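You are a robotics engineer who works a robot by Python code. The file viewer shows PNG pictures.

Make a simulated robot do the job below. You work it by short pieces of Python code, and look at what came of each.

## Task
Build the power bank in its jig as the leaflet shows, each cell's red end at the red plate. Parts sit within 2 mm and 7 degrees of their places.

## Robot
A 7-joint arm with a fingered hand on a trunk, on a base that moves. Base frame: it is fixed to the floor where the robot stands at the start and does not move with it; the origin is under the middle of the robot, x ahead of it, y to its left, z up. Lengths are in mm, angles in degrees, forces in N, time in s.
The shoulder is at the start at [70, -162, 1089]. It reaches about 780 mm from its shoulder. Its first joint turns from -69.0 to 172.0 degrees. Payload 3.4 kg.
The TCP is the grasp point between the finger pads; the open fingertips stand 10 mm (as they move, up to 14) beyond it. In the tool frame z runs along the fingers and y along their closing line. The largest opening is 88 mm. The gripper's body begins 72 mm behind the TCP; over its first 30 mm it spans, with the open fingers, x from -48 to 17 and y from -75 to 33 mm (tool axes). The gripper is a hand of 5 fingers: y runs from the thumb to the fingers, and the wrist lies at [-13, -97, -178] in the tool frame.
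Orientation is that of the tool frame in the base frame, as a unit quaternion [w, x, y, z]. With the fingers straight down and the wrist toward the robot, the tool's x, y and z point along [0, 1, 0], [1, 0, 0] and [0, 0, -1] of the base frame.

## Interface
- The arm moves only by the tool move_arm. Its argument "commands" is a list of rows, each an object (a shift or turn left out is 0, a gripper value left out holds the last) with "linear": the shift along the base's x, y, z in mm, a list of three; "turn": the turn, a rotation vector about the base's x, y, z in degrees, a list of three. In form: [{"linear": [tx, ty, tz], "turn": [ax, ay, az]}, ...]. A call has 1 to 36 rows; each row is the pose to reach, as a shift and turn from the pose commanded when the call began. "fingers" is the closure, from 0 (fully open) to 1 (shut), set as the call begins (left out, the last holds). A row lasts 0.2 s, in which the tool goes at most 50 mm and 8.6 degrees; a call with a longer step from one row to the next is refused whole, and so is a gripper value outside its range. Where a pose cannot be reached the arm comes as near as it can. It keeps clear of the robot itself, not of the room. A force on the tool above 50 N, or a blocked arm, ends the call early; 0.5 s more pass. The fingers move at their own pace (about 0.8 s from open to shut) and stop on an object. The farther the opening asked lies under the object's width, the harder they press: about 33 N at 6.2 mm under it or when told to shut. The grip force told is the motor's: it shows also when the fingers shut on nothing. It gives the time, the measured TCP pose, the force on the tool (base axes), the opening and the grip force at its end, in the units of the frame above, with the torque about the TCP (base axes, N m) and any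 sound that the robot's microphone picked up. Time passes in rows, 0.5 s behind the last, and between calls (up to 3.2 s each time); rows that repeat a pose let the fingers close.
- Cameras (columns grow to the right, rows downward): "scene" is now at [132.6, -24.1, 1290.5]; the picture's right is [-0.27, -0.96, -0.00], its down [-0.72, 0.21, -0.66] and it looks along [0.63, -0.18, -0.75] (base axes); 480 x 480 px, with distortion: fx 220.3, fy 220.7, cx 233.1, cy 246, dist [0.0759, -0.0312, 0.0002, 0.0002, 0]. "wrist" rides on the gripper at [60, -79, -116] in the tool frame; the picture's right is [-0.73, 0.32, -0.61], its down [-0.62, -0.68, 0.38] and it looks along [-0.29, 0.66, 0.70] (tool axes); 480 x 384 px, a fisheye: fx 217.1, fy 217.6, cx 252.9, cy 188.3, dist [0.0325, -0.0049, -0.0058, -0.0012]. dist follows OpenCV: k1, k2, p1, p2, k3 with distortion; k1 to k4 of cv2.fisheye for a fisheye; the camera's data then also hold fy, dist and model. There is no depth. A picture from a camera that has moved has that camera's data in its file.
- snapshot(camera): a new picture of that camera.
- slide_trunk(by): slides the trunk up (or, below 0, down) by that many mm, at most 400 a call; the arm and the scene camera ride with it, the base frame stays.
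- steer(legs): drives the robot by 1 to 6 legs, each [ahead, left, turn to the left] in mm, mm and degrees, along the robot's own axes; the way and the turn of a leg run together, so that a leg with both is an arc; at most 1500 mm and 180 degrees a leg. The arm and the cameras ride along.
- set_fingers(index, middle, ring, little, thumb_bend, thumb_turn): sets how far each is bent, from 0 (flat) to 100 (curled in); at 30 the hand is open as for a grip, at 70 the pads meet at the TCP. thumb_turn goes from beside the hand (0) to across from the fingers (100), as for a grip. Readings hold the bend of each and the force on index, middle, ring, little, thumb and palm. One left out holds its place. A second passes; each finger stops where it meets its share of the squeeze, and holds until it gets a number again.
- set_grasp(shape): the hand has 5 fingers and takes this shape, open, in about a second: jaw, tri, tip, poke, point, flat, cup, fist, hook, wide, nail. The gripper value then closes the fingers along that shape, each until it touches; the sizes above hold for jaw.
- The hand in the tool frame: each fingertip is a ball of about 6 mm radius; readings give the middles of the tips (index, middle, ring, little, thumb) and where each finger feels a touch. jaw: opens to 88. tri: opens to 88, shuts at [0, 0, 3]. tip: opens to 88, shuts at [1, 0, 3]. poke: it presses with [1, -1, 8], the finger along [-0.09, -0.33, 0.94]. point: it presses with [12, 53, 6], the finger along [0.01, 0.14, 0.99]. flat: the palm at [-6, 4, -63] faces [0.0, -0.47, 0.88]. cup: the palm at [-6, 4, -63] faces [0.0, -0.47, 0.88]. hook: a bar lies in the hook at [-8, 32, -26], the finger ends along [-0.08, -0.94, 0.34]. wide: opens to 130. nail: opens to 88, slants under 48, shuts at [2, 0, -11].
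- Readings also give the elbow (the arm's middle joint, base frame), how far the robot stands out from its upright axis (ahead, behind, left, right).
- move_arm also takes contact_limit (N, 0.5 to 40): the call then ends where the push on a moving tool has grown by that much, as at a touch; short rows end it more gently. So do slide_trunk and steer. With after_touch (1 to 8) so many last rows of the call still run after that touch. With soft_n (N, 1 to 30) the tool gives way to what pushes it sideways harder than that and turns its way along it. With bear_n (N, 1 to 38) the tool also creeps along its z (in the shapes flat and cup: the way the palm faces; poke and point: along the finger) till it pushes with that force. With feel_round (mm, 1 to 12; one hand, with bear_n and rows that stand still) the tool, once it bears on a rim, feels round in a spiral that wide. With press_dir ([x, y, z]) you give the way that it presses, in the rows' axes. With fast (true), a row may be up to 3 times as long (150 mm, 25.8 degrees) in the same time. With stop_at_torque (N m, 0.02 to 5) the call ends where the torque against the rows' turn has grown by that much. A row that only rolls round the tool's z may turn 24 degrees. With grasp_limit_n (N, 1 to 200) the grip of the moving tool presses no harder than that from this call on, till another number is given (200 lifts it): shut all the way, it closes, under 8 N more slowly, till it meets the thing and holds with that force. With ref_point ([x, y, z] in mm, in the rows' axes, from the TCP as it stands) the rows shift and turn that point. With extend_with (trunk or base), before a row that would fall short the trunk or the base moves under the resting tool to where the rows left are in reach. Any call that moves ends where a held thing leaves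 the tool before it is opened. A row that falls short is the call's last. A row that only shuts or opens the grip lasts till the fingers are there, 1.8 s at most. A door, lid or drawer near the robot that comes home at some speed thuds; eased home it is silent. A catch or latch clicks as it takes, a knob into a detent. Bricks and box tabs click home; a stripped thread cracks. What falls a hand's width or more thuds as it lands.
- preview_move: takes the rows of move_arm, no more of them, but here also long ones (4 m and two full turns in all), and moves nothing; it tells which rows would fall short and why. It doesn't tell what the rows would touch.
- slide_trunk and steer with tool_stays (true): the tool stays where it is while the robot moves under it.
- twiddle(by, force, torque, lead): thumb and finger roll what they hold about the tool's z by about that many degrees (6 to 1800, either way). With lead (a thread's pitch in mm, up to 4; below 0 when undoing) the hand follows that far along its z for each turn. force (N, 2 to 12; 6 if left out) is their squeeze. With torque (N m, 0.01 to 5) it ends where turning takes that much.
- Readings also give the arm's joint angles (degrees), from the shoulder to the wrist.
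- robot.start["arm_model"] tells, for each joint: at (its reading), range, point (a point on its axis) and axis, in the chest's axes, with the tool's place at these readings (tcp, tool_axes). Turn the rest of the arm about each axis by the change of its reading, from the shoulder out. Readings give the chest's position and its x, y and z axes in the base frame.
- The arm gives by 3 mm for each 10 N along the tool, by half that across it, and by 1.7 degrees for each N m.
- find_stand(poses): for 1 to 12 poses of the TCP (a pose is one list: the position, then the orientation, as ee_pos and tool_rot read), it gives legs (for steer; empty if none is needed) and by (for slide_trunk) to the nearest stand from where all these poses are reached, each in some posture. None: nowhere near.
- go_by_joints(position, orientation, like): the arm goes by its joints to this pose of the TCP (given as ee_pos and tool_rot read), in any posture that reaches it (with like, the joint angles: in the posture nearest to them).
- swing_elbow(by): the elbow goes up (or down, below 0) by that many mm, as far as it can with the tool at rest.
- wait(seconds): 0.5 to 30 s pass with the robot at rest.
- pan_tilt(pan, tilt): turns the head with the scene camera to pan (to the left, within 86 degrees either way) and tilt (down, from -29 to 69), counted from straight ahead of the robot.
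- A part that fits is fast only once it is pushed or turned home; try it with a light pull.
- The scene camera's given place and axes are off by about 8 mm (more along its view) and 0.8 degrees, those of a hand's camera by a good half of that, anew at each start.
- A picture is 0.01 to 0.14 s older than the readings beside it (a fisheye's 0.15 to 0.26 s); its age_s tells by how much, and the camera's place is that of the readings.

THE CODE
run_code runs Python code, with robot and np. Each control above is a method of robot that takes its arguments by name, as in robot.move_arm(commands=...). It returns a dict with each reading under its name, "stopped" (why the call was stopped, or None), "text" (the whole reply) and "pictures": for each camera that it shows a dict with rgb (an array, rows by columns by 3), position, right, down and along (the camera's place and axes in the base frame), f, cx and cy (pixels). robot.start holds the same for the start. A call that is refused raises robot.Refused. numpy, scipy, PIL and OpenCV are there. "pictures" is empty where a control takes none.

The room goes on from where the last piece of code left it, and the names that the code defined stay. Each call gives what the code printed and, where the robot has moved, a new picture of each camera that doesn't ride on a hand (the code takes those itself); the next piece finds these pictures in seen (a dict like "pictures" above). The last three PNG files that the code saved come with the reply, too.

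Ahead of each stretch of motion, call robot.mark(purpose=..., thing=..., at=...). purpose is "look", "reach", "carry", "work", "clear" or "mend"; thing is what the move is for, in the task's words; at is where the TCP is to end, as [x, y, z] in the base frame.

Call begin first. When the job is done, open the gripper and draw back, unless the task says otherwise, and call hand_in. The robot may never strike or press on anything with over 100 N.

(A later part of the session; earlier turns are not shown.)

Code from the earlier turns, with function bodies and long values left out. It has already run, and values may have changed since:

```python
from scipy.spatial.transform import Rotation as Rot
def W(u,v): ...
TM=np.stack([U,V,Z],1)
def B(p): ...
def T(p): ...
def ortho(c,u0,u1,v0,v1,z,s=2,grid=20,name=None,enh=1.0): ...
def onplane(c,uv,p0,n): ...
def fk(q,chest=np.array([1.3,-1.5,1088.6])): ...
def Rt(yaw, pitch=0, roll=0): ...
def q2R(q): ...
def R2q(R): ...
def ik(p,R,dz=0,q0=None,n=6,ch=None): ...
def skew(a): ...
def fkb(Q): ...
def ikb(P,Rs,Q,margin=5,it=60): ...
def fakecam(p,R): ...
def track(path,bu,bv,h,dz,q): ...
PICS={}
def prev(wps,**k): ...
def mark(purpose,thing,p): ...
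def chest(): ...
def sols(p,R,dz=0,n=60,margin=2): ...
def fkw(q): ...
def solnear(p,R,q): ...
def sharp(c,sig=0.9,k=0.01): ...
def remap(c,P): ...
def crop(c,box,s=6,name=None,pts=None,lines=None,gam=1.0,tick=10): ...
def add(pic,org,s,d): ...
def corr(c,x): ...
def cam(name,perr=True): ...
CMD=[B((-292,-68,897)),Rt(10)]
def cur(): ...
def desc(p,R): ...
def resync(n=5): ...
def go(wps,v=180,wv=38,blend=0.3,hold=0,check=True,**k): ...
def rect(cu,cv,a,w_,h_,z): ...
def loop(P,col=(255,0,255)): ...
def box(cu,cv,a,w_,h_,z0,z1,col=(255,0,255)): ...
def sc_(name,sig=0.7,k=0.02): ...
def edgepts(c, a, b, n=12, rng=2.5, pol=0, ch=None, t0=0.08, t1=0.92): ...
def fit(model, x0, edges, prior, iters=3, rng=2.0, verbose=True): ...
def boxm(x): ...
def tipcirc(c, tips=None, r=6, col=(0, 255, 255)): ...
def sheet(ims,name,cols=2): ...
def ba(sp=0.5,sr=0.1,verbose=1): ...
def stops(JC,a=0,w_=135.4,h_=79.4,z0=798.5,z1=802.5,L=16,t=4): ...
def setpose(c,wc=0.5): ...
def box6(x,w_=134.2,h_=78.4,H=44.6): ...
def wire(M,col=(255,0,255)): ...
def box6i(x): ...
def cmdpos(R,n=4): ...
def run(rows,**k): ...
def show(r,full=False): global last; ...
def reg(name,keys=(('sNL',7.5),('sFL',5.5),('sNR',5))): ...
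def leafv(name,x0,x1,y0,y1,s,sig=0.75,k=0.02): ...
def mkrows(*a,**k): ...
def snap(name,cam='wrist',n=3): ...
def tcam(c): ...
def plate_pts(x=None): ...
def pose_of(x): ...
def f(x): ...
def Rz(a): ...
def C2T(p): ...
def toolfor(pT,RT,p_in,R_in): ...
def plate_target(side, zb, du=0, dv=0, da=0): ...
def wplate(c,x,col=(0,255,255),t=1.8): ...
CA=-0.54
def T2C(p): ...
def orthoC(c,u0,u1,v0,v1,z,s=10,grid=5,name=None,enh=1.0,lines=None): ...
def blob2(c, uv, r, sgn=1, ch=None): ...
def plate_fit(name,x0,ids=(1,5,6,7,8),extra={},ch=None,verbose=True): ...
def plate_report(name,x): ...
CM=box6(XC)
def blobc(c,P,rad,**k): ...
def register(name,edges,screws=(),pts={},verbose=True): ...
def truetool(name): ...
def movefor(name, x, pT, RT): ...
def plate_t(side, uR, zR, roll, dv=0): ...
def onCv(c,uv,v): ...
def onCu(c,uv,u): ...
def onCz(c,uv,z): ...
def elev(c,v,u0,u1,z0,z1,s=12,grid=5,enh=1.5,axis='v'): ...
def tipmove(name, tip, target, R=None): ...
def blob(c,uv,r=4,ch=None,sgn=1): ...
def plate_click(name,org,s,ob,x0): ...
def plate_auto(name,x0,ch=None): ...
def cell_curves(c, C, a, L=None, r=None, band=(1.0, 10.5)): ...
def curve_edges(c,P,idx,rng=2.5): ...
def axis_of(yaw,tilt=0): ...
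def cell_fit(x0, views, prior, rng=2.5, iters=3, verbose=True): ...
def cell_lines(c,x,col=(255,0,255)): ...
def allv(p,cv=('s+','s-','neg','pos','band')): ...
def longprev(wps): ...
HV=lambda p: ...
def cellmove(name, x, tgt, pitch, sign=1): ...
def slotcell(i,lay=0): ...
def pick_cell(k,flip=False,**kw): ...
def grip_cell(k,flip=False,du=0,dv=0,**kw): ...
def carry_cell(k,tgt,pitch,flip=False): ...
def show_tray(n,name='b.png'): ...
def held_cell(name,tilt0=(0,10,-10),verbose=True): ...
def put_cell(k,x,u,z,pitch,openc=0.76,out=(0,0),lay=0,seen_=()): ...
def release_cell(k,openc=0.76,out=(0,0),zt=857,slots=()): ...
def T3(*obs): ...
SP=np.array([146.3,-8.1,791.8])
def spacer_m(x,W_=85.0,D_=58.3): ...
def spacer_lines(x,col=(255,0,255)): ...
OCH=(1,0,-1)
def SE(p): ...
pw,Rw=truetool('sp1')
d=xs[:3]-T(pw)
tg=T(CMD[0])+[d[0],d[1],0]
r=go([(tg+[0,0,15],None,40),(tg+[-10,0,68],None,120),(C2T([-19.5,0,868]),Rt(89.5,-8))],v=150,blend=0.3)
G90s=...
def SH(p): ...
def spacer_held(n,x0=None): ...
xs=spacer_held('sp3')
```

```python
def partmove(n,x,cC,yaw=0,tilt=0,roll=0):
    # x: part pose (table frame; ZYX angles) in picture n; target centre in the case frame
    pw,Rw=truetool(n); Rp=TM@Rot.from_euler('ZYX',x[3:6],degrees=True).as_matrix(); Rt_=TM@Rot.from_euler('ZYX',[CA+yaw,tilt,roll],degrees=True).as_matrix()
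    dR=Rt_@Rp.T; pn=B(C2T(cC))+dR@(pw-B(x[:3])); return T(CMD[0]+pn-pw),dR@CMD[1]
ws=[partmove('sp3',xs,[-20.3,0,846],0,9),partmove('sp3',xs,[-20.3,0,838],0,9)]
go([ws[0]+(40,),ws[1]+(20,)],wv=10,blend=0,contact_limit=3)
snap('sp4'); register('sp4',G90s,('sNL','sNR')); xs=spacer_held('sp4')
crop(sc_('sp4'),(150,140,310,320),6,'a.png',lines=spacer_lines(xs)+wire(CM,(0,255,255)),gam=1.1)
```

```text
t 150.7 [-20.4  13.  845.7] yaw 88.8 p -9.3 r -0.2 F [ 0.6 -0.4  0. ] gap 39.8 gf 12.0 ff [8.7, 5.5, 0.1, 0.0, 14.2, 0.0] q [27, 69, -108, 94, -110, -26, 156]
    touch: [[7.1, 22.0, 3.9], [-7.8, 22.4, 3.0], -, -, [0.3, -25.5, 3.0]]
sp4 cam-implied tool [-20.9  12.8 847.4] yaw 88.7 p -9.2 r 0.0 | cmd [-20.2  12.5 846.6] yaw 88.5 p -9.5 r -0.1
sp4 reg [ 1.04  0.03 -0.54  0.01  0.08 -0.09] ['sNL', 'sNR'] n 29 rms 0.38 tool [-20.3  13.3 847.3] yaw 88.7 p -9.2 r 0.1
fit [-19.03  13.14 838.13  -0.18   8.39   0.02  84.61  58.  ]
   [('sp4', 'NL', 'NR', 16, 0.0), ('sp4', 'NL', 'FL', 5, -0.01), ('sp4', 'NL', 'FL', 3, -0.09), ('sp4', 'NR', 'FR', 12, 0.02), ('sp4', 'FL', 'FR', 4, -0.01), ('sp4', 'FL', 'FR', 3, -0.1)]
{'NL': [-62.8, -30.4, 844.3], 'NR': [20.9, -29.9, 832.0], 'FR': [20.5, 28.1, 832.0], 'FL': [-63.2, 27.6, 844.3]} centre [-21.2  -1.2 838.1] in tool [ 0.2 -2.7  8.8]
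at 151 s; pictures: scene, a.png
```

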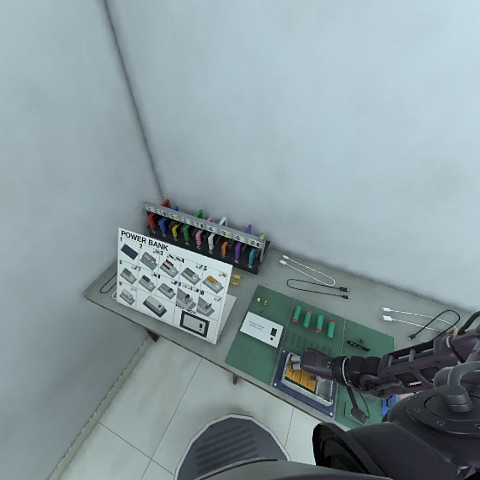

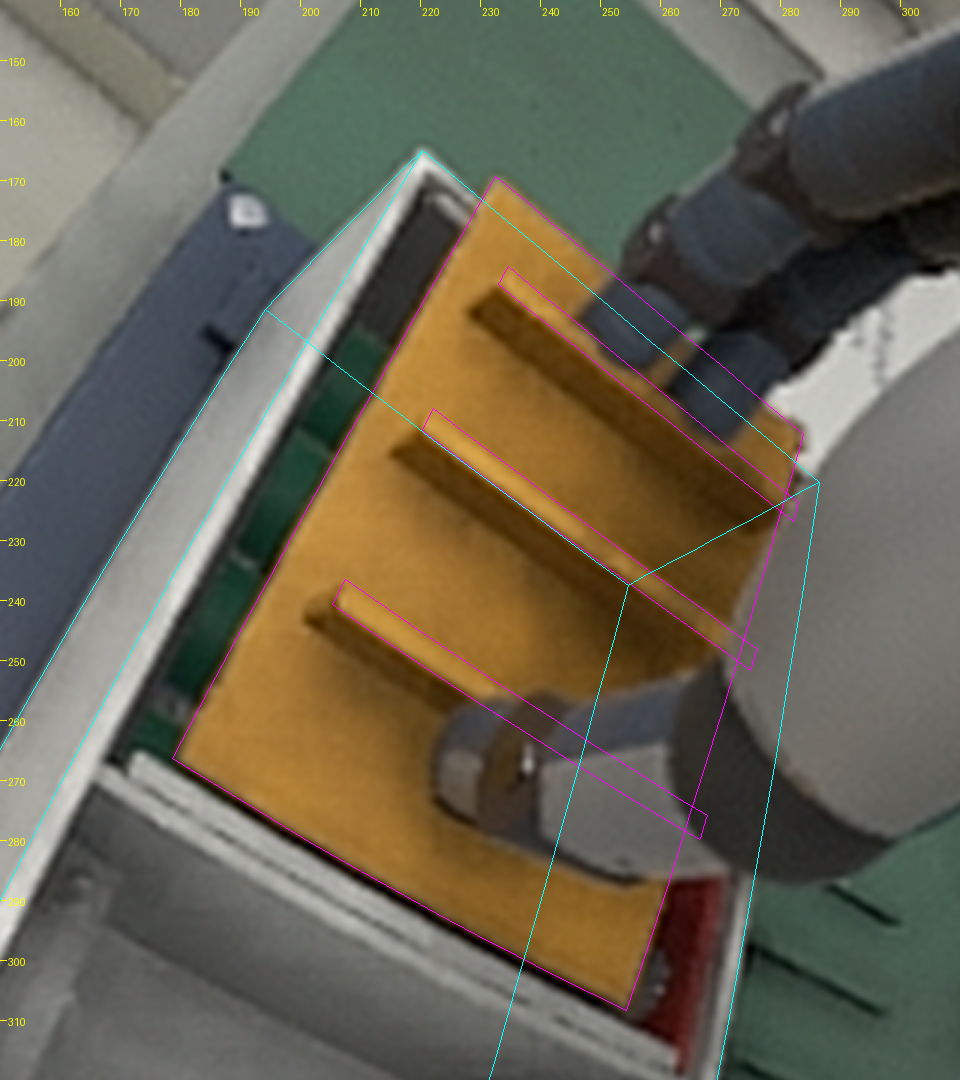

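```python
import inspect
names=[k for k,v in globals().items() if inspect.isfunction(v)]
print(names)
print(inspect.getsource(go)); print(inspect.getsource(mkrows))
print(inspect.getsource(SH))
c=sc_('sp4'); crop(c,(100,40,420,330),3,'v1.png')
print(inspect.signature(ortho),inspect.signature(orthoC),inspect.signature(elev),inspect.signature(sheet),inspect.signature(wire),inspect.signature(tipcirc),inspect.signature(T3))
print(G90s)
print(list(PICS))
```

```text
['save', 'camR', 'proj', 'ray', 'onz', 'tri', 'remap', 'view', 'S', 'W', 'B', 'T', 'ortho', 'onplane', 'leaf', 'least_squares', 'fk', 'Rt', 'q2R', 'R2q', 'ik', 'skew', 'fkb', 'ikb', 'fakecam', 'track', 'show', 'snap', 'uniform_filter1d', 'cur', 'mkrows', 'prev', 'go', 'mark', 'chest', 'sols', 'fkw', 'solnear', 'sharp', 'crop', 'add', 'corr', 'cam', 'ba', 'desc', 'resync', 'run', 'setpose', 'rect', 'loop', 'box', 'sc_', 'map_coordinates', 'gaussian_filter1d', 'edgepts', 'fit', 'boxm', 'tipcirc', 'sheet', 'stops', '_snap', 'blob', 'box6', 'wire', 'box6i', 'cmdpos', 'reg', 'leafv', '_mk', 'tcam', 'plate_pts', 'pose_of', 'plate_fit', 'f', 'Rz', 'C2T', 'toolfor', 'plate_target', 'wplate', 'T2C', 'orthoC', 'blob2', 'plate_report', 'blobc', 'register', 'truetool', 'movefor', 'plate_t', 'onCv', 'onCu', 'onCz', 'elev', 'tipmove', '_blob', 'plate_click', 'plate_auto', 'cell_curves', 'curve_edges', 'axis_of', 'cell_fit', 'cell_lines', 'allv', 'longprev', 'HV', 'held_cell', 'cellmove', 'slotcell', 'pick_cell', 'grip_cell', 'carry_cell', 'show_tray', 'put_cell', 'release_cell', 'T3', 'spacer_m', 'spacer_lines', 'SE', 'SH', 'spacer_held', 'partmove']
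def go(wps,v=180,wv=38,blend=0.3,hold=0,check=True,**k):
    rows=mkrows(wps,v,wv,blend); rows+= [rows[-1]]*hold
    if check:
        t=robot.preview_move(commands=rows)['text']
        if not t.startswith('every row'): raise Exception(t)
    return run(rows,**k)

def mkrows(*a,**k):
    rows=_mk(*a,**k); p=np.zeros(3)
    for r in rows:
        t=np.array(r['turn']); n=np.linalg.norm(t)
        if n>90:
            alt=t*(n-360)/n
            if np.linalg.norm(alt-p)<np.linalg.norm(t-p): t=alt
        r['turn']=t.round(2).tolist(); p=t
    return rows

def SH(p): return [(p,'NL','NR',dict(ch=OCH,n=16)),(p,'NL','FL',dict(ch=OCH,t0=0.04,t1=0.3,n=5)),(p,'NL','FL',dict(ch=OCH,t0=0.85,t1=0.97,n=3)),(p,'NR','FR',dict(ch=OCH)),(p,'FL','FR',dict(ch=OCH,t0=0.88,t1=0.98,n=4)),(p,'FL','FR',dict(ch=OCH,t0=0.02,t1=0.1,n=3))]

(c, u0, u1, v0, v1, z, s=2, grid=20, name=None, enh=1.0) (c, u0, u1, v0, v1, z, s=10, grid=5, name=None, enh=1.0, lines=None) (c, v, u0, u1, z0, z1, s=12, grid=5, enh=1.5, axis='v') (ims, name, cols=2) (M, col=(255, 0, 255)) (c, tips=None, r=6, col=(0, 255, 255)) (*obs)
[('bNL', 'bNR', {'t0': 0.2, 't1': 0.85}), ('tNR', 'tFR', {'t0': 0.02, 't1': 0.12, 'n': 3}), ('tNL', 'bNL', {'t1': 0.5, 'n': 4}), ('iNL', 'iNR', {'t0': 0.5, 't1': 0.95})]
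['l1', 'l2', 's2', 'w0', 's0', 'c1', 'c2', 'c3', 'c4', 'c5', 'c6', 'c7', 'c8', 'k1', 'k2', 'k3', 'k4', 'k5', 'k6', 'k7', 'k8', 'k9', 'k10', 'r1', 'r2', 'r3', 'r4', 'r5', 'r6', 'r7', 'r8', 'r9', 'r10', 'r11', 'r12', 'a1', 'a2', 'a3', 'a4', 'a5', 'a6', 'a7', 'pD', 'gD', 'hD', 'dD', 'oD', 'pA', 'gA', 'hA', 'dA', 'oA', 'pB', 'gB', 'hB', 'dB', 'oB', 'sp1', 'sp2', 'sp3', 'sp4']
at 151 s; pictures: v1.png
```

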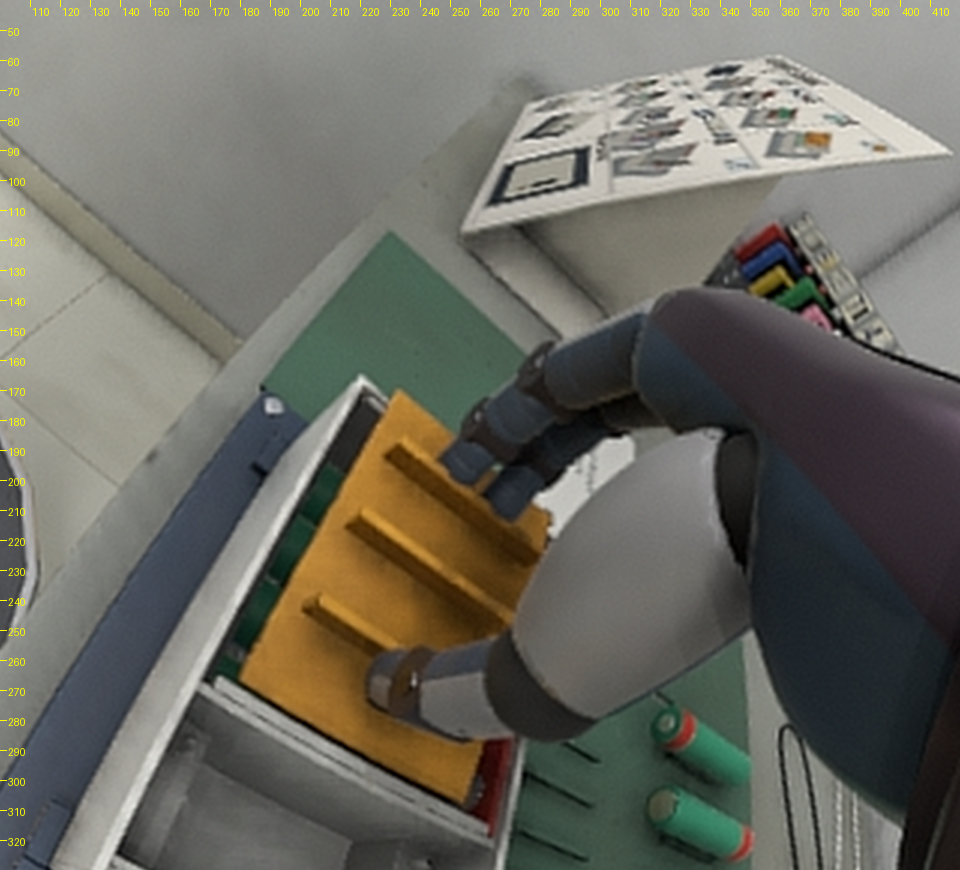

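```python
w1=partmove('sp4',xs,[-18.5,0,837],0,8.0)
w2=partmove('sp4',xs,[-18.6,0,830],0,6.0)
w3=partmove('sp4',xs,[-19.3,0,823],0,4.0)
print(w1[0],w2[0],w3[0])
mark('carry','spacer',w3[0])
r=go([w1,w2,w3],v=22,wv=10,contact_limit=3.5)
snap('sp5'); register('sp5',G90s,('sNL','sNR'))
xs5=spacer_held('sp5')
crop(sc_('sp5'),(130,130,330,330),5,'v1.png',lines=spacer_lines(xs5))
```

```text
[-17.60439772  13.6750399  845.48990013] [-18.02178844  13.67897383 838.43887567] [-19.03717852  13.68854394 831.37680487]
t 152.5 [-17.8  12.6 831.4] yaw 88.2 p -5.1 r -0.1 F [ 0.8 -0.3  0.6] gap 39.9 gf 11.0 ff [7.2, 4.0, 0.0, 0.0, 11.2, 0.0] q [25, 68, -105, 93, -104, -21, 150]
    touch: [[6.5, 21.6, 3.7], [-7.8, 21.4, 2.9], -, -, [0.0, -26.4, 2.5]]
sp5 cam-implied tool [-19.4  13.8 831. ] yaw 88.2 p -5.1 r -0.1 | cmd [-19.   13.7 831.4] yaw 88.2 p -5.1 r -0.2
sp5 reg [ 0.63  0.1   0.35  0.06  0.05 -0.14] ['sNL', 'sNR'] n 31 rms 0.37 tool [-18.7  13.7 831.2] yaw 88.1 p -5.0 r -0.0
fit [-17.    14.18 821.5   -0.48   4.91   1.57  84.6   58.01]
   [('sp5', 'NL', 'NR', 16, -0.0), ('sp5', 'NL', 'FL', 5, 0.01), ('sp5', 'NL', 'FL', 3, 0.01), ('sp5', 'NR', 'FR', 0, None), ('sp5', 'FL', 'FR', 2, -0.01), ('sp5', 'FL', 'FR', 3, 0.1)]
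{'NL': [-61.3, -29.1, 824.3], 'NR': [23.0, -29.0, 817.1], 'FR': [23.0, 28.9, 818.7], 'FL': [-61.3, 28.9, 825.9]} centre [-19.1  -0.1 821.5] in tool [-0.5 -2.6  9.5]
at 152 s; pictures: scene, v1.png
```

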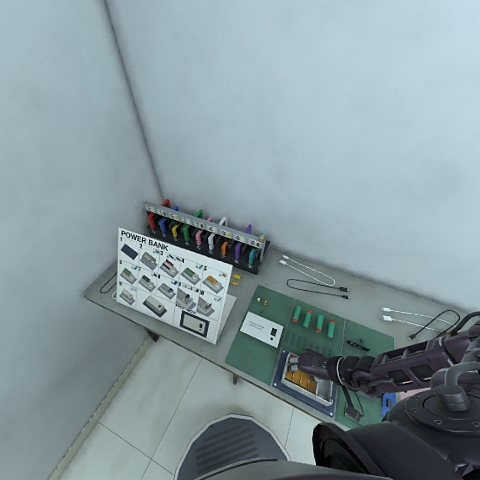

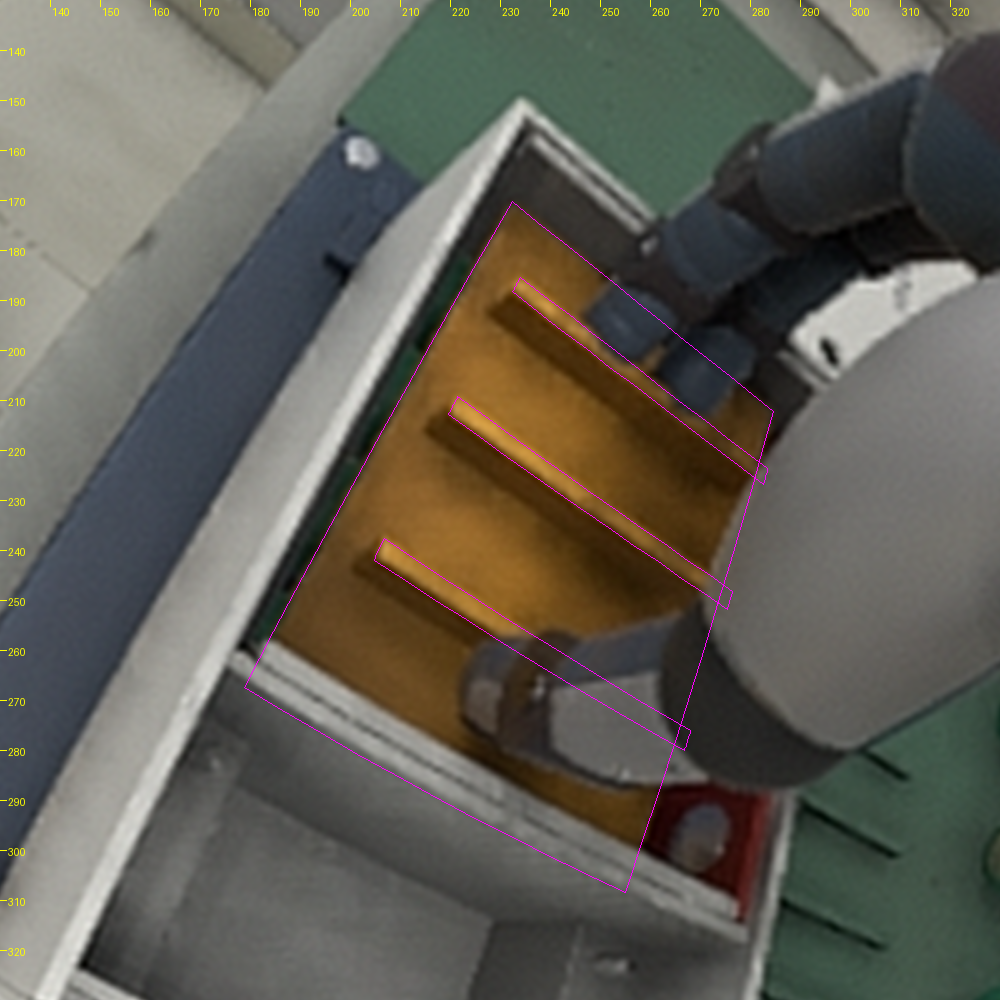

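```python
w3=partmove('sp5',xs5,[-19.2,0,817.0],0,3.5,0.8)
print(w3[0])
mark('carry','spacer',w3[0])
r=go([w3],v=12,wv=10,contact_limit=2.5)
snap('sp6'); register('sp6',G90s,('sNL','sNR'))
xs6=spacer_held('sp6')
crop(sc_('sp6'),(130,130,330,330),5,'v1.png',lines=spacer_lines(xs6))
```

```text
[-19.32750554  13.91894628 826.83278678]
t 153.9 [-17.4  16.4 829.4] yaw 88.3 p -4.2 r 0.1 F [-1.  -0.9  0. ] gap 40.0 gf 10.7 ff [7.2, 5.6, 0.1, 0.2, 10.9, 0.1] q [26, 67, -105, 92, -104, -20, 151]
    touch: [[7.1, 21.2, 3.8], [-7.4, 21.5, 2.0], -, -, [0.7, -25.0, 3.6]]
    stopped in row 4: the force on the tool changed by as much as was asked; the commanded pose now lies on the row's line, as far along as the tool got
    cmd [-19.2  13.8 829. ] yaw 88.2 p -4.3 r 0.2
sp6 cam-implied tool [-18.3  15.5 828.2] yaw 88.2 p -4.3 r 0.3 | cmd [-19.2  13.8 829. ] yaw 88.2 p -4.3 r 0.2
sp6 reg [ 0.03 -0.43  0.39  0.03  0.1  -0.2 ] ['sNL', 'sNR'] n 31 rms 0.43 tool [-18.3  15.5 828.6] yaw 88.1 p -4.2 r 0.4
fit [-15.75  15.69 819.24  -0.35   4.25   0.63  84.6   58.03]
   [('sp6', 'NL', 'NR', 15, -0.03), ('sp6', 'NL', 'FL', 5, 0.0), ('sp6', 'NL', 'FL', 3, -0.08), ('sp6', 'NR', 'FR', 0, None), ('sp6', 'FL', 'FR', 1, -0.02), ('sp6', 'FL', 'FR', 3, 0.12)]
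{'NL': [-60.0, -27.7, 822.0], 'NR': [24.3, -27.4, 815.8], 'FR': [24.2, 30.6, 816.4], 'FL': [-60.2, 30.3, 822.7]} centre [-17.9   1.4 819.2] in tool [-0.3 -3.2  9.2]
at 154 s; pictures: scene, v1.png
```

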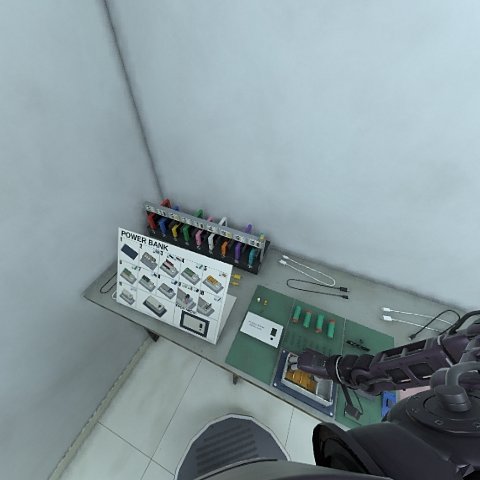

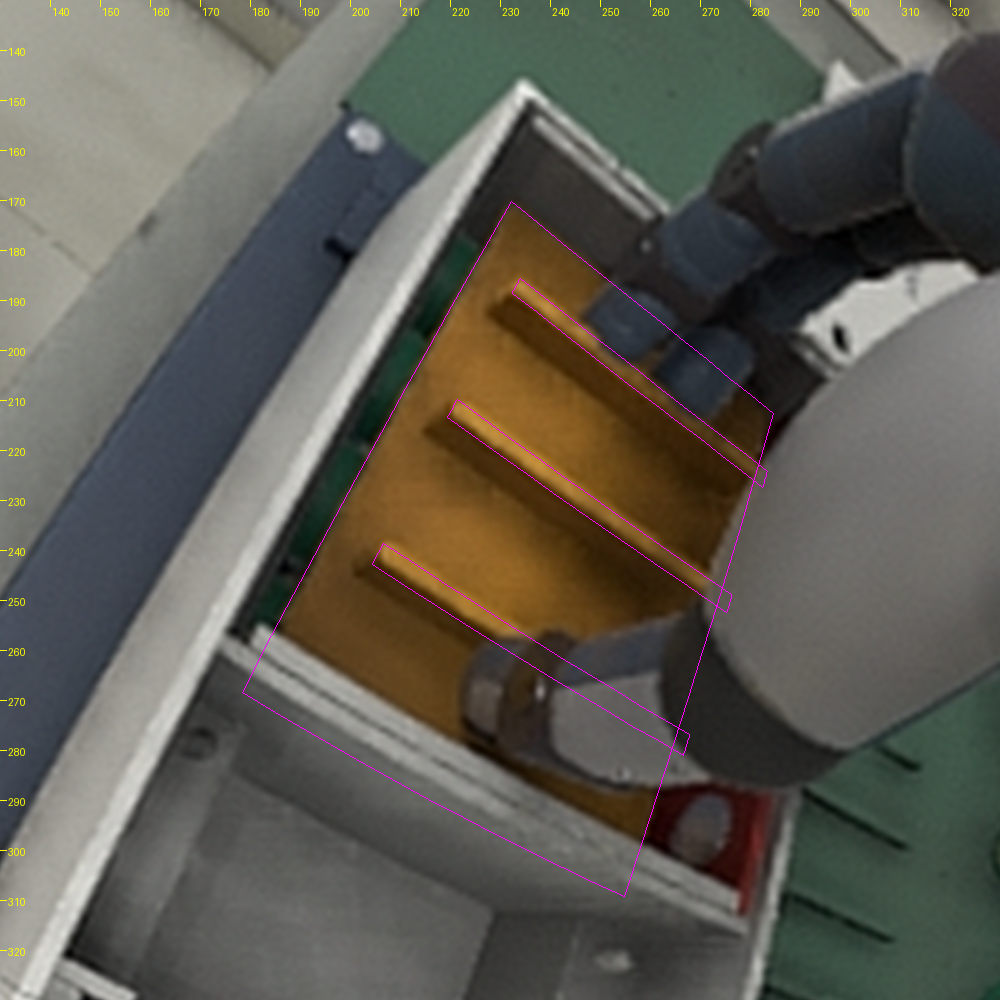

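```python
w3=partmove('sp6',xs6,[-18.6,0,819.8],0,4.2,0.6)
print(w3[0],T(CMD[0]))
mark('carry','spacer',w3[0])
r=go([w3],v=10,wv=10)
snap('sp7'); register('sp7',G90s,('sNL','sNR'))
xs7=spacer_held('sp7')
```

```text
[-19.90187058  12.40114841 829.53887142] [-19.19360609  13.80374824 828.97734719]
t 154.8 [-19.8  13.4 829.8] yaw 88.0 p -3.9 r 0.4 F [2.3 0.6 1.1] gap 40.0 gf 10.9 ff [6.7, 7.1, 0.0, 0.0, 11.8, 0.0] q [26, 67, -104, 93, -102, -19, 149]
    touch: [[6.7, 20.6, 3.6], [-7.4, 21.0, 2.7], -, -, [0.6, -26.1, 3.5]]
sp7 cam-implied tool [-19.4  13.8 829.5] yaw 88.0 p -3.9 r 0.5 | cmd [-19.9  12.4 829.5] yaw 88.0 p -4.3 r 0.2
sp7 reg [ 0.75  0.83 -0.22  0.07  0.17 -0.06] ['sNL', 'sNR'] n 31 rms 0.4 tool [-18.9  14.2 829.6] yaw 88.0 p -3.8 r 0.6
fit [-16.49  14.34 819.92  -0.91   3.45  -0.22  84.6   58.02]
   [('sp7', 'NL', 'NR', 16, -0.02), ('sp7', 'NL', 'FL', 5, 0.0), ('sp7', 'NL', 'FL', 3, -0.11), ('sp7', 'NR', 'FR', 0, None), ('sp7', 'FL', 'FR', 2, -0.02), ('sp7', 'FL', 'FR', 3, 0.18)]
{'NL': [-61.0, -28.7, 822.6], 'NR': [23.4, -29.2, 817.5], 'FR': [23.8, 28.8, 817.3], 'FL': [-60.7, 29.3, 822.4]} centre [-18.6   0.1 819.9] in tool [-0.3 -3.   9.5]
at 155 s; pictures: scene
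```

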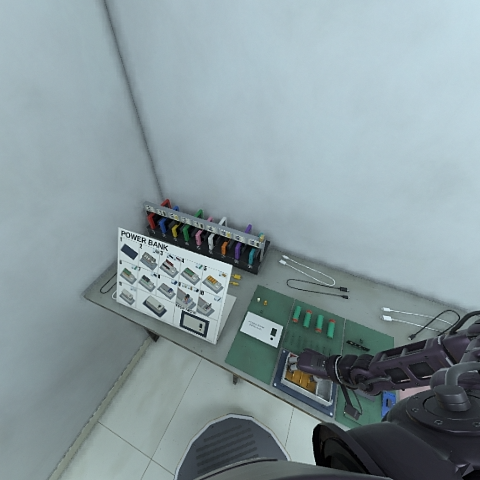

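```python
p=T(CMD[0])
mark('clear','spacer',p+[1,0,30])
r=go([(p+[1.0,0,0.3],None)],v=5,hold=1,fingers=0.47)
r=go([(p+[1.5,0,12],None),(p+[1.5,0,32],None)],v=70)
snap('sp8'); register('sp8',G90s,('sNL','sNR'))
x0=np.r_[C2T([-19.2,0,814.3]),CA,0,0,84.6,58]
crop(sc_('sp8'),(150,130,330,310),5,'v1.png',lines=spacer_lines(x0))
crop(sc_('sp8'),(150,130,330,310),5,'v2.png')
```

```text
t 156.4 [-17.6  12.4 830.6] yaw 88.1 p -3.9 r 0.4 F [3.  0.  0.8] gap 47.1 gf 0.1 ff [0.0, 3.1, 0.0, 0.0, 0.0, 0.1] q [25, 68, -104, 93, -102, -19, 149]
    touch: [-, [-6.9, 42.4, -0.7], -, -, -]
t 157.7 [-17.1  13.8 862.3] yaw 88.0 p -3.8 r 0.4 F [-0.7  0.  -0.1] gap 47.4 gf 0.1 ff [0.1, 0.1, 0.0, 0.1, 0.1, 0.0] q [26, 73, -102, 101, -97, -16, 142]
sp8 cam-implied tool [-18.2  14.  861.6] yaw 88.2 p -3.8 r 0.6 | cmd [-18.4  12.4 861.5] yaw 88.0 p -4.3 r 0.2
sp8 reg [ 0.14  0.27  0.14  0.07  0.02 -0.06] ['sNL', 'sNR'] n 31 rms 0.31 tool [-17.4  14.1 861.7] yaw 88.0 p -3.7 r 0.6
at 158 s; pictures: scene, v1.png, v2.png
```

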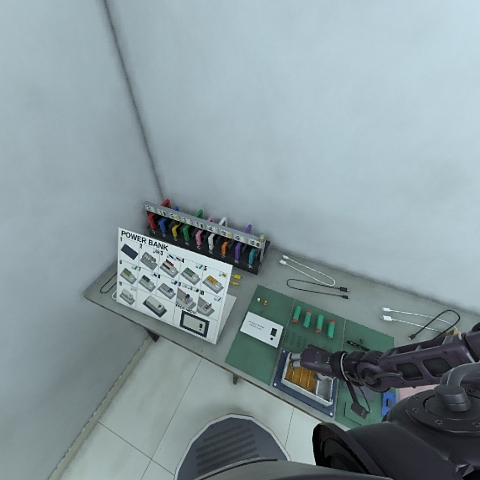

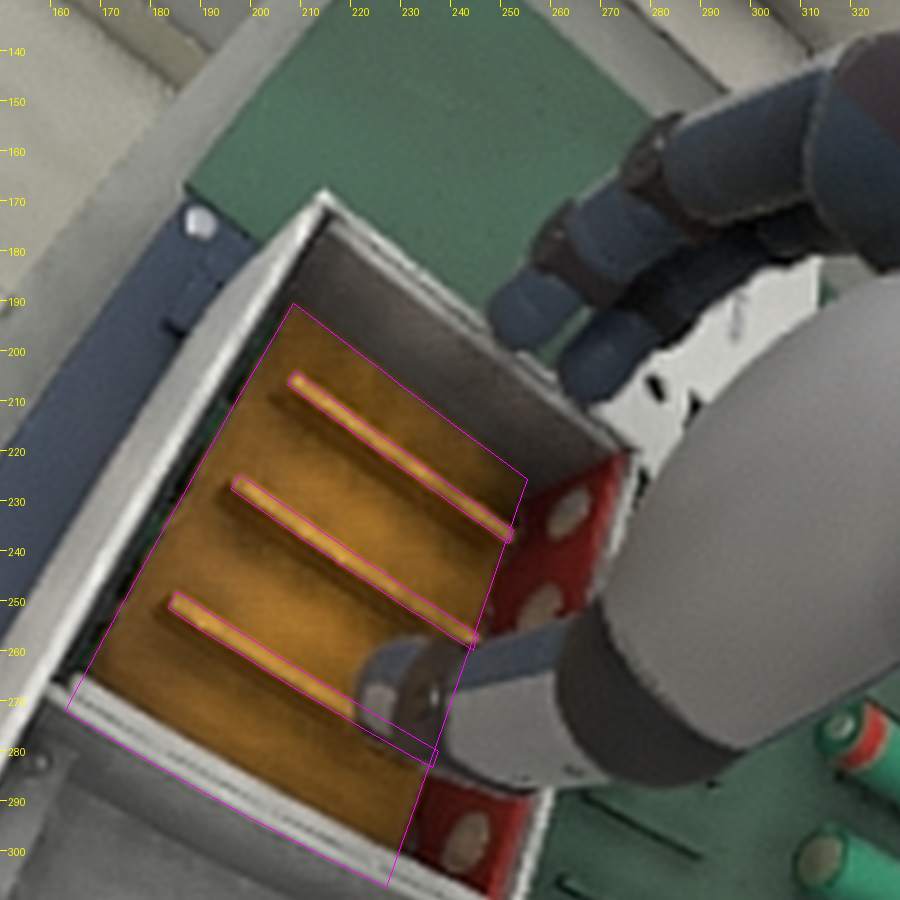

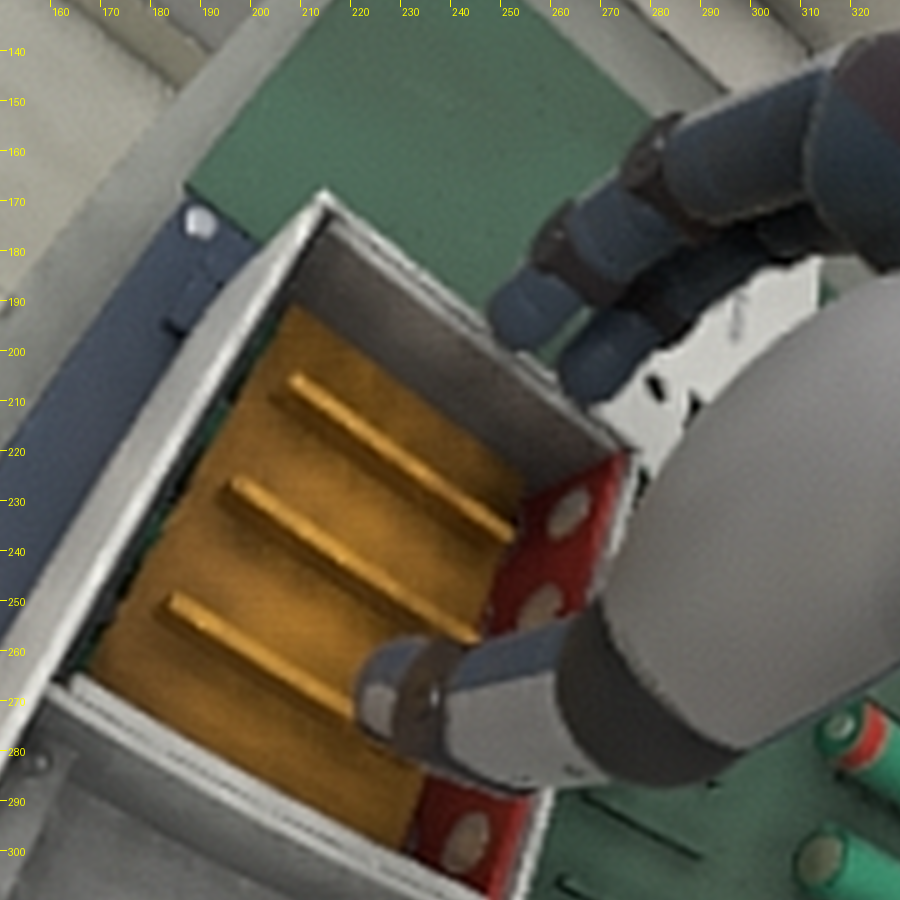

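```python
ed=[('sp8','NL','NR',dict(ch=OCH,n=16,t0=0.03,t1=0.5)),('sp8','NL','FL',dict(ch=OCH,n=12)),('sp8','FL','FR',dict(ch=OCH,t0=0.05,t1=0.4,n=6)),('sp8','FL','FR',dict(ch=OCH,t0=0.75,t1=0.85,n=3))]
x=fit(spacer_m,x0,ed,[2,2,1,3,2,2,.2,.2]); print(T2C(x[:3]).round(2))
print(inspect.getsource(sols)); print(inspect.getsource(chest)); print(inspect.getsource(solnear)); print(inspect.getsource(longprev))
print(last['text'])
P={'E':((-68.5,206.5,794.8),Rt(270)),'F':((-28.6,206.2,794.8),Rt(90,-10)),'G':((11.5,205.9,794.8),Rt(270,-10)),'G0':((11.5,205.9,794.8),Rt(270)),'H':((51.5,205.6,794.8),Rt(90)),'Hp':((51.5,205.6,794.8),Rt(90,-10)),
'pad0':((147,73,795),Rt(0)),'board0':((222,50,795),Rt(0)),'board90':((222,50,795),Rt(90)),'board-90':((222,50,795),Rt(-90)),'disp':((195,145,795),Rt(110)),'disp20':((195,145,795),Rt(20)),'port':((137,184,800),Rt(0)),'led0':((-216,207,797),Rt(0)),'led90':((-216,207,797),Rt(90)),'lid':((-168,105,795),Rt(0))}
for k,(p,R) in P.items():
    r=robot.find_stand(poses=[list(B(p))+list(R2q(R))]); print(k,r['text'])
```

```text
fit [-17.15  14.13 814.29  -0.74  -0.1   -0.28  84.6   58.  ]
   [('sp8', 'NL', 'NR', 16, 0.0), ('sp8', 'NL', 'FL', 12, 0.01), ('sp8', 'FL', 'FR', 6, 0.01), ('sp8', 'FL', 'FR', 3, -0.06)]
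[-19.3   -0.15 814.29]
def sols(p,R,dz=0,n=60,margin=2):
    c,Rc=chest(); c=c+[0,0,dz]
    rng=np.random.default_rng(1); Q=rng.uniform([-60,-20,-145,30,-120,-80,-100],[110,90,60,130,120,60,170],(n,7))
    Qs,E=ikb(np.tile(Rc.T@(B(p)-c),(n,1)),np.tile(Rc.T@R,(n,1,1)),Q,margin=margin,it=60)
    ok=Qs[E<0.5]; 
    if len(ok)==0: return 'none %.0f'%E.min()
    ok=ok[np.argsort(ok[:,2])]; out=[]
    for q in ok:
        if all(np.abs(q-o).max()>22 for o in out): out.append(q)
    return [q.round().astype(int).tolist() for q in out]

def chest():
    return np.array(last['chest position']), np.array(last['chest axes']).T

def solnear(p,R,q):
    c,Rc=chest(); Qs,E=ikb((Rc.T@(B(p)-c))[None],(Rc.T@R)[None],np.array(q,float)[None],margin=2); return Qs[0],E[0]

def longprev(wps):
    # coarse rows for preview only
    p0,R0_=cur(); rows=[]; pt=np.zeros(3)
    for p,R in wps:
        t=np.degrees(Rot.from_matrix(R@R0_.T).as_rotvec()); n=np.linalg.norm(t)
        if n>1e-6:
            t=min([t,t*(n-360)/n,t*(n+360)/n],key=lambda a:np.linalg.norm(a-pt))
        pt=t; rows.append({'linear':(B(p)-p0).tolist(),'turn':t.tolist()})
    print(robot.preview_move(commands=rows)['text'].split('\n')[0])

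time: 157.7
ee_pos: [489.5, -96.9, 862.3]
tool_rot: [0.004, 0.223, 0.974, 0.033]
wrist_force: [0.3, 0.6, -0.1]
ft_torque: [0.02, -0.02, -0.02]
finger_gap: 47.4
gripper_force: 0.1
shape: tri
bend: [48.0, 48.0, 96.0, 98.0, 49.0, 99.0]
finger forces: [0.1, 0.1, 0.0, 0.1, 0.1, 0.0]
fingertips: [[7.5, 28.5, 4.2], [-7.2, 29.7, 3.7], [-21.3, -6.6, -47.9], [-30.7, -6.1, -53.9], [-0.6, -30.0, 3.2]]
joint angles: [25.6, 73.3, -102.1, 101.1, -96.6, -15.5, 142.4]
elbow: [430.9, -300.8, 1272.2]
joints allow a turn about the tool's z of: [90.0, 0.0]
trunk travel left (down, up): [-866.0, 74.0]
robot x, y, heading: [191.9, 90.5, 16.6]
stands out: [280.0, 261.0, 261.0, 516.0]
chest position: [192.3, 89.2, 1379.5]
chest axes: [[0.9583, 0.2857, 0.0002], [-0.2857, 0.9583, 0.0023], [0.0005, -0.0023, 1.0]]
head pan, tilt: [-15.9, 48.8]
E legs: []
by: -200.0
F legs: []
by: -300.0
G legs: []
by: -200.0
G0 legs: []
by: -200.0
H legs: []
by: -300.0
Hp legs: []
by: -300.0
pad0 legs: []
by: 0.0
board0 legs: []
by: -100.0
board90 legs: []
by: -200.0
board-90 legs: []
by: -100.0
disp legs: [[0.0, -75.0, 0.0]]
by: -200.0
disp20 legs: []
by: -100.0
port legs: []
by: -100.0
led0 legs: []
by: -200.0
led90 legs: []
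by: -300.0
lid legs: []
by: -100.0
at 158 s; pictures: scene
```

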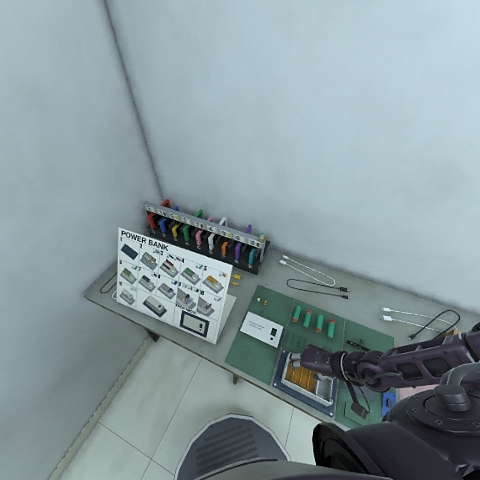

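```python
P.update({'jig90':((-50,14,840),Rt(89.5,-18)),'jig90r':((16,14,840),Rt(89.5,12)),'jigB90':((48,14,815),Rt(89.5)),'jigB0':((48,14,815),Rt(0)),'port90':((66,14,830),Rt(89.5)),'jig180':((0,100,868),Rt(180))})
for dz in (0,-50,-100):
    print('dz',dz)
    for k,(p,R) in P.items():
        s=sols(p,R,dz=dz,n=40)
        print('  ',k,s if isinstance(s,str) else s[:3])
```

```text
dz 0
   E none 4
   F none 12
   G none 5
   G0 [[55, 29, -143, 38, -77, 54, -26], [55, 29, -143, 38, 103, -55, 154], [49, 33, -119, 38, -98, 62, -26]]
   H none 9
   Hp none 24
   pad0 [[24, 64, -120, 85, -30, -55, 170], [22, 64, -117, 85, 149, 55, -11], [6, 66, -95, 85, -33, -51, 161]]
   board0 [[27, 59, -145, 77, -35, -62, -166], [18, 64, -127, 77, 140, 57, 7], [-19, 66, -72, 77, -49, -44, 170]]
   board90 [[11, 56, -130, 32, 61, 67, 10], [5, 58, -113, 32, -133, -63, -167], [-2, 59, -90, 32, -150, -60, -163]]
   board-90 [[46, 56, -145, 80, 51, -41, -159], [46, 56, -145, 80, -129, 41, 21], [31, 63, -118, 80, 46, -50, -170]]
   disp none 28
   disp20 [[33, 59, -145, 60, -57, -47, -161], [21, 64, -119, 60, -67, -39, -167], [6, 66, -93, 60, 104, 32, 9]]
   port [[35, 63, -122, 70, -27, -36, 170], [23, 65, -103, 70, 153, 33, -20], [18, 66, -94, 70, -27, -32, 155]]
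   led0 [[60, 16, -145, 51, -141, 39, -39], [52, 23, -119, 51, 27, -45, 126], [45, 25, -100, 51, -161, 48, -64]]
   led90 none 7
   lid [[60, 22, -145, 79, -158, 60, -21], [46, 33, -115, 79, 10, -66, 138], [23, 35, -77, 79, -3, -67, 115]]
   jig90 [[42, 59, -133, 86, -104, -45, 159], [32, 63, -117, 86, 67, 38, -18], [27, 64, -109, 86, -118, -36, 164]]
   jig90r [[56, 65, -140, 102, -47, -19, 105], [41, 70, -119, 102, -29, -13, 80], [39, 71, -116, 102, 154, 13, -104]]
   jigB90 [[40, 65, -133, 86, -102, -32, 155], [25, 69, -111, 86, 67, 24, -20], [24, 69, -110, 86, -114, -24, 160]]
   jigB0 [[26, 58, -118, 103, -19, -74, 155], [22, 59, -112, 103, 159, 73, -28], [9, 61, -94, 103, -23, -70, 145]]
   port90 [[41, 69, -135, 88, -105, -32, 156], [25, 72, -112, 88, -116, -25, 161], [25, 72, -112, 88, 64, 25, -18]]
   jig180 [[69, 51, -140, 70, -37, 53, 24], [65, 53, -133, 70, 137, -55, -152], [53, 57, -110, 70, -59, 62, 35]]
dz -50
   E [[66, 25, -145, 49, -78, 62, -19], [66, 25, -144, 49, 102, -63, 161], [54, 33, -107, 49, 72, -78, 160]]
   F [[52, 49, -145, 42, 52, 54, 31], [42, 54, -113, 42, -157, -48, -140], [36, 55, -98, 42, 9, 47, 46]]
   G [[63, 30, -144, 50, -84, 67, -18], [63, 30, -144, 50, 95, -67, 163], [55, 36, -118, 50, 75, -78, 162]]
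   G0 [[67, 37, -145, 60, -87, 57, -15], [67, 37, -144, 60, 92, -57, 165], [52, 45, -107, 60, 68, -73, 162]]
   H [[53, 56, -144, 45, 42, 49, 33], [47, 59, -129, 45, -152, -46, -141], [41, 60, -113, 45, 14, 45, 44]]
   Hp [[38, 49, -143, 23, 55, 69, 35], [34, 51, -121, 23, -145, -66, -142], [29, 53, -99, 23, 15, 65, 42]]
   pad0 [[37, 71, -133, 99, -29, -60, 168], [34, 72, -130, 99, 150, 59, -14], [20, 74, -111, 99, -31, -56, 161]]
   board0 [[34, 70, -145, 91, 141, 63, 5], [-15, 76, -80, 91, -45, -51, 170], [-39, 73, -49, 91, 133, 45, -17]]
   board90 [[29, 68, -145, 57, 62, 62, 0], [-1, 74, -93, 57, -145, -52, -170], [-3, 74, -90, 57, 33, 52, 11]]
   board-90 [[54, 67, -145, 94, -134, 49, 19], [54, 67, -145, 94, 46, -49, -161], [38, 72, -121, 94, 43, -56, -169]]
   disp none 5
   disp20 [[20, 77, -110, 76, 114, 36, 1], [-22, 75, -54, 76, 108, 25, -7], [-31, 73, -41, 76, -74, -21, 170]]
   port [[48, 72, -131, 85, -24, -39, 163], [31, 75, -107, 85, -22, -36, 153], [1, 75, -68, 85, 162, 33, -43]]
   led0 [[70, 22, -144, 69, -144, 46, -38], [60, 31, -120, 69, 27, -54, 127], [48, 34, -96, 69, 19, -59, 113]]
   led90 [[65, 30, -145, 46, 39, 27, 54], [65, 30, -145, 46, -141, -27, -126], [60, 35, -126, 46, 10, 24, 69]]
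   lid [[68, 27, -145, 93, -158, 66, -22], [52, 38, -116, 93, 13, -73, 137], [25, 40, -75, 93, 0, -76, 112]]
   jig90 [[48, 69, -132, 100, -106, -37, 155], [33, 72, -112, 100, 66, 31, -21], [30, 73, -108, 100, -116, -30, 160]]
   jig90r [[65, 75, -142, 113, -23, -16, 76], [61, 76, -136, 113, 162, 15, -110], [34, 80, -105, 113, 6, -15, 41]]
   jigB90 [[46, 76, -132, 99, -103, -24, 150], [28, 78, -109, 99, -111, -19, 155], [24, 79, -105, 99, 67, 18, -24]]
   jigB0 [[27, 66, -116, 116, -20, -78, 149], [27, 66, -116, 116, 160, 78, -31], [8, 68, -92, 116, -22, -75, 141]]
   port90 [[49, 80, -135, 101, -109, -24, 154], [28, 82, -111, 101, -116, -20, 159], [23, 82, -105, 101, 62, 19, -20]]
   jig180 [[78, 59, -139, 82, 133, -56, -146], [72, 62, -128, 82, -54, 59, 38], [59, 65, -108, 82, 116, -66, -138]]
dz -100
   E [[77, 31, -145, 65, -83, 66, -12], [77, 32, -144, 65, 97, -66, 168], [67, 38, -121, 65, 80, -78, 168]]
   F [[66, 59, -145, 61, 43, 45, 30], [56, 64, -124, 61, -156, -41, -141], [54, 64, -120, 61, 21, 40, 41]]
   G [[74, 37, -145, 67, -90, 71, -11], [73, 37, -144, 67, 90, -72, 169], [32, -9, 58, 67, -80, -79, 94]]
   G0 [[77, 44, -145, 74, -93, 62, -10], [77, 44, -144, 74, 87, -63, 170], [64, 51, -117, 74, 72, -76, 167]]
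   H [[66, 67, -142, 62, 26, 40, 38], [65, 68, -139, 62, -156, -40, -140], [48, 72, -110, 62, 1, 38, 53]]
   Hp [[58, 63, -144, 52, 42, 57, 29], [54, 65, -134, 52, -146, -55, -147], [42, 68, -111, 52, -162, -52, -140]]
   pad0 [[52, 80, -145, 111, -30, -60, 161], [30, 83, -119, 111, -30, -58, 156], [8, 84, -95, 111, -30, -56, 153]]
   board0 [[-17, 86, -82, 103, -44, -55, 170], [-42, 85, -54, 103, 135, 53, -12], [-63, 82, -29, 103, -45, -50, 164]]
   board90 [[42, 81, -145, 72, 48, 54, 1], [21, 84, -119, 72, 41, 51, 4], [-23, 84, -68, 72, -149, -48, -170]]
   board-90 [[64, 78, -145, 106, -137, 58, 12], [64, 78, -145, 106, 43, -58, -168], [18, 83, -93, 106, -139, 65, 4]]
   disp [[47, 70, -144, 45, 27, 67, 16], [47, 70, -144, 45, -153, -67, -164], [36, 73, -120, 45, 12, 65, 22]]
   disp20 [[50, 85, -138, 89, 117, 36, -4], [-22, 86, -60, 89, 116, 31, -8], [-36, 86, -45, 89, -64, -30, 170]]
   port [[68, 81, -145, 96, -19, -39, 153], [55, 83, -129, 96, 162, 38, -32], [48, 83, -122, 96, -17, -38, 146]]
   led0 [[79, 27, -145, 82, -144, 52, -38], [68, 36, -121, 82, 29, -60, 126], [54, 40, -98, 82, 22, -66, 113]]
   led90 [[76, 37, -145, 63, 34, 19, 55], [76, 37, -145, 63, -146, -19, -125], [72, 41, -132, 63, 7, 17, 73]]
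   lid [[75, 31, -144, 105, -156, 71, -24], [60, 42, -119, 105, 17, -78, 137], [-3, 22, -24, 105, -16, -79, 70]]
   jig90 [[51, 80, -128, 111, -110, -29, 155], [33, 81, -107, 111, 65, 25, -22], [31, 81, -105, 111, -116, -24, 159]]
   jig90r [[78, 86, -145, 123, 16, -17, 33], [69, 87, -136, 123, -162, 17, -149], [54, 88, -120, 123, 21, -18, 27]]
   jigB90 [[64, 86, -144, 110, -106, -16, 150], [33, 87, -111, 110, -111, -14, 153], [24, 88, -101, 110, 68, 13, -26]]
   jigB0 [[13, 75, -96, 128, -21, -79, 139], [-27, 71, -50, 128, -22, -74, 126], [-31, 70, -45, 128, 158, 73, -56]]
   port90 [[68, 92, -145, 111, 53, 13, -13], [65, 92, -142, 111, -126, -14, 166], [38, 91, -116, 111, 58, 15, -17]]
   jig180 [[90, 65, -143, 91, 128, -60, -140], [88, 65, -140, 91, -53, 61, 41], [75, 70, -121, 91, 118, -67, -134]]
at 158 s; pictures: none, as the robot has not moved
```

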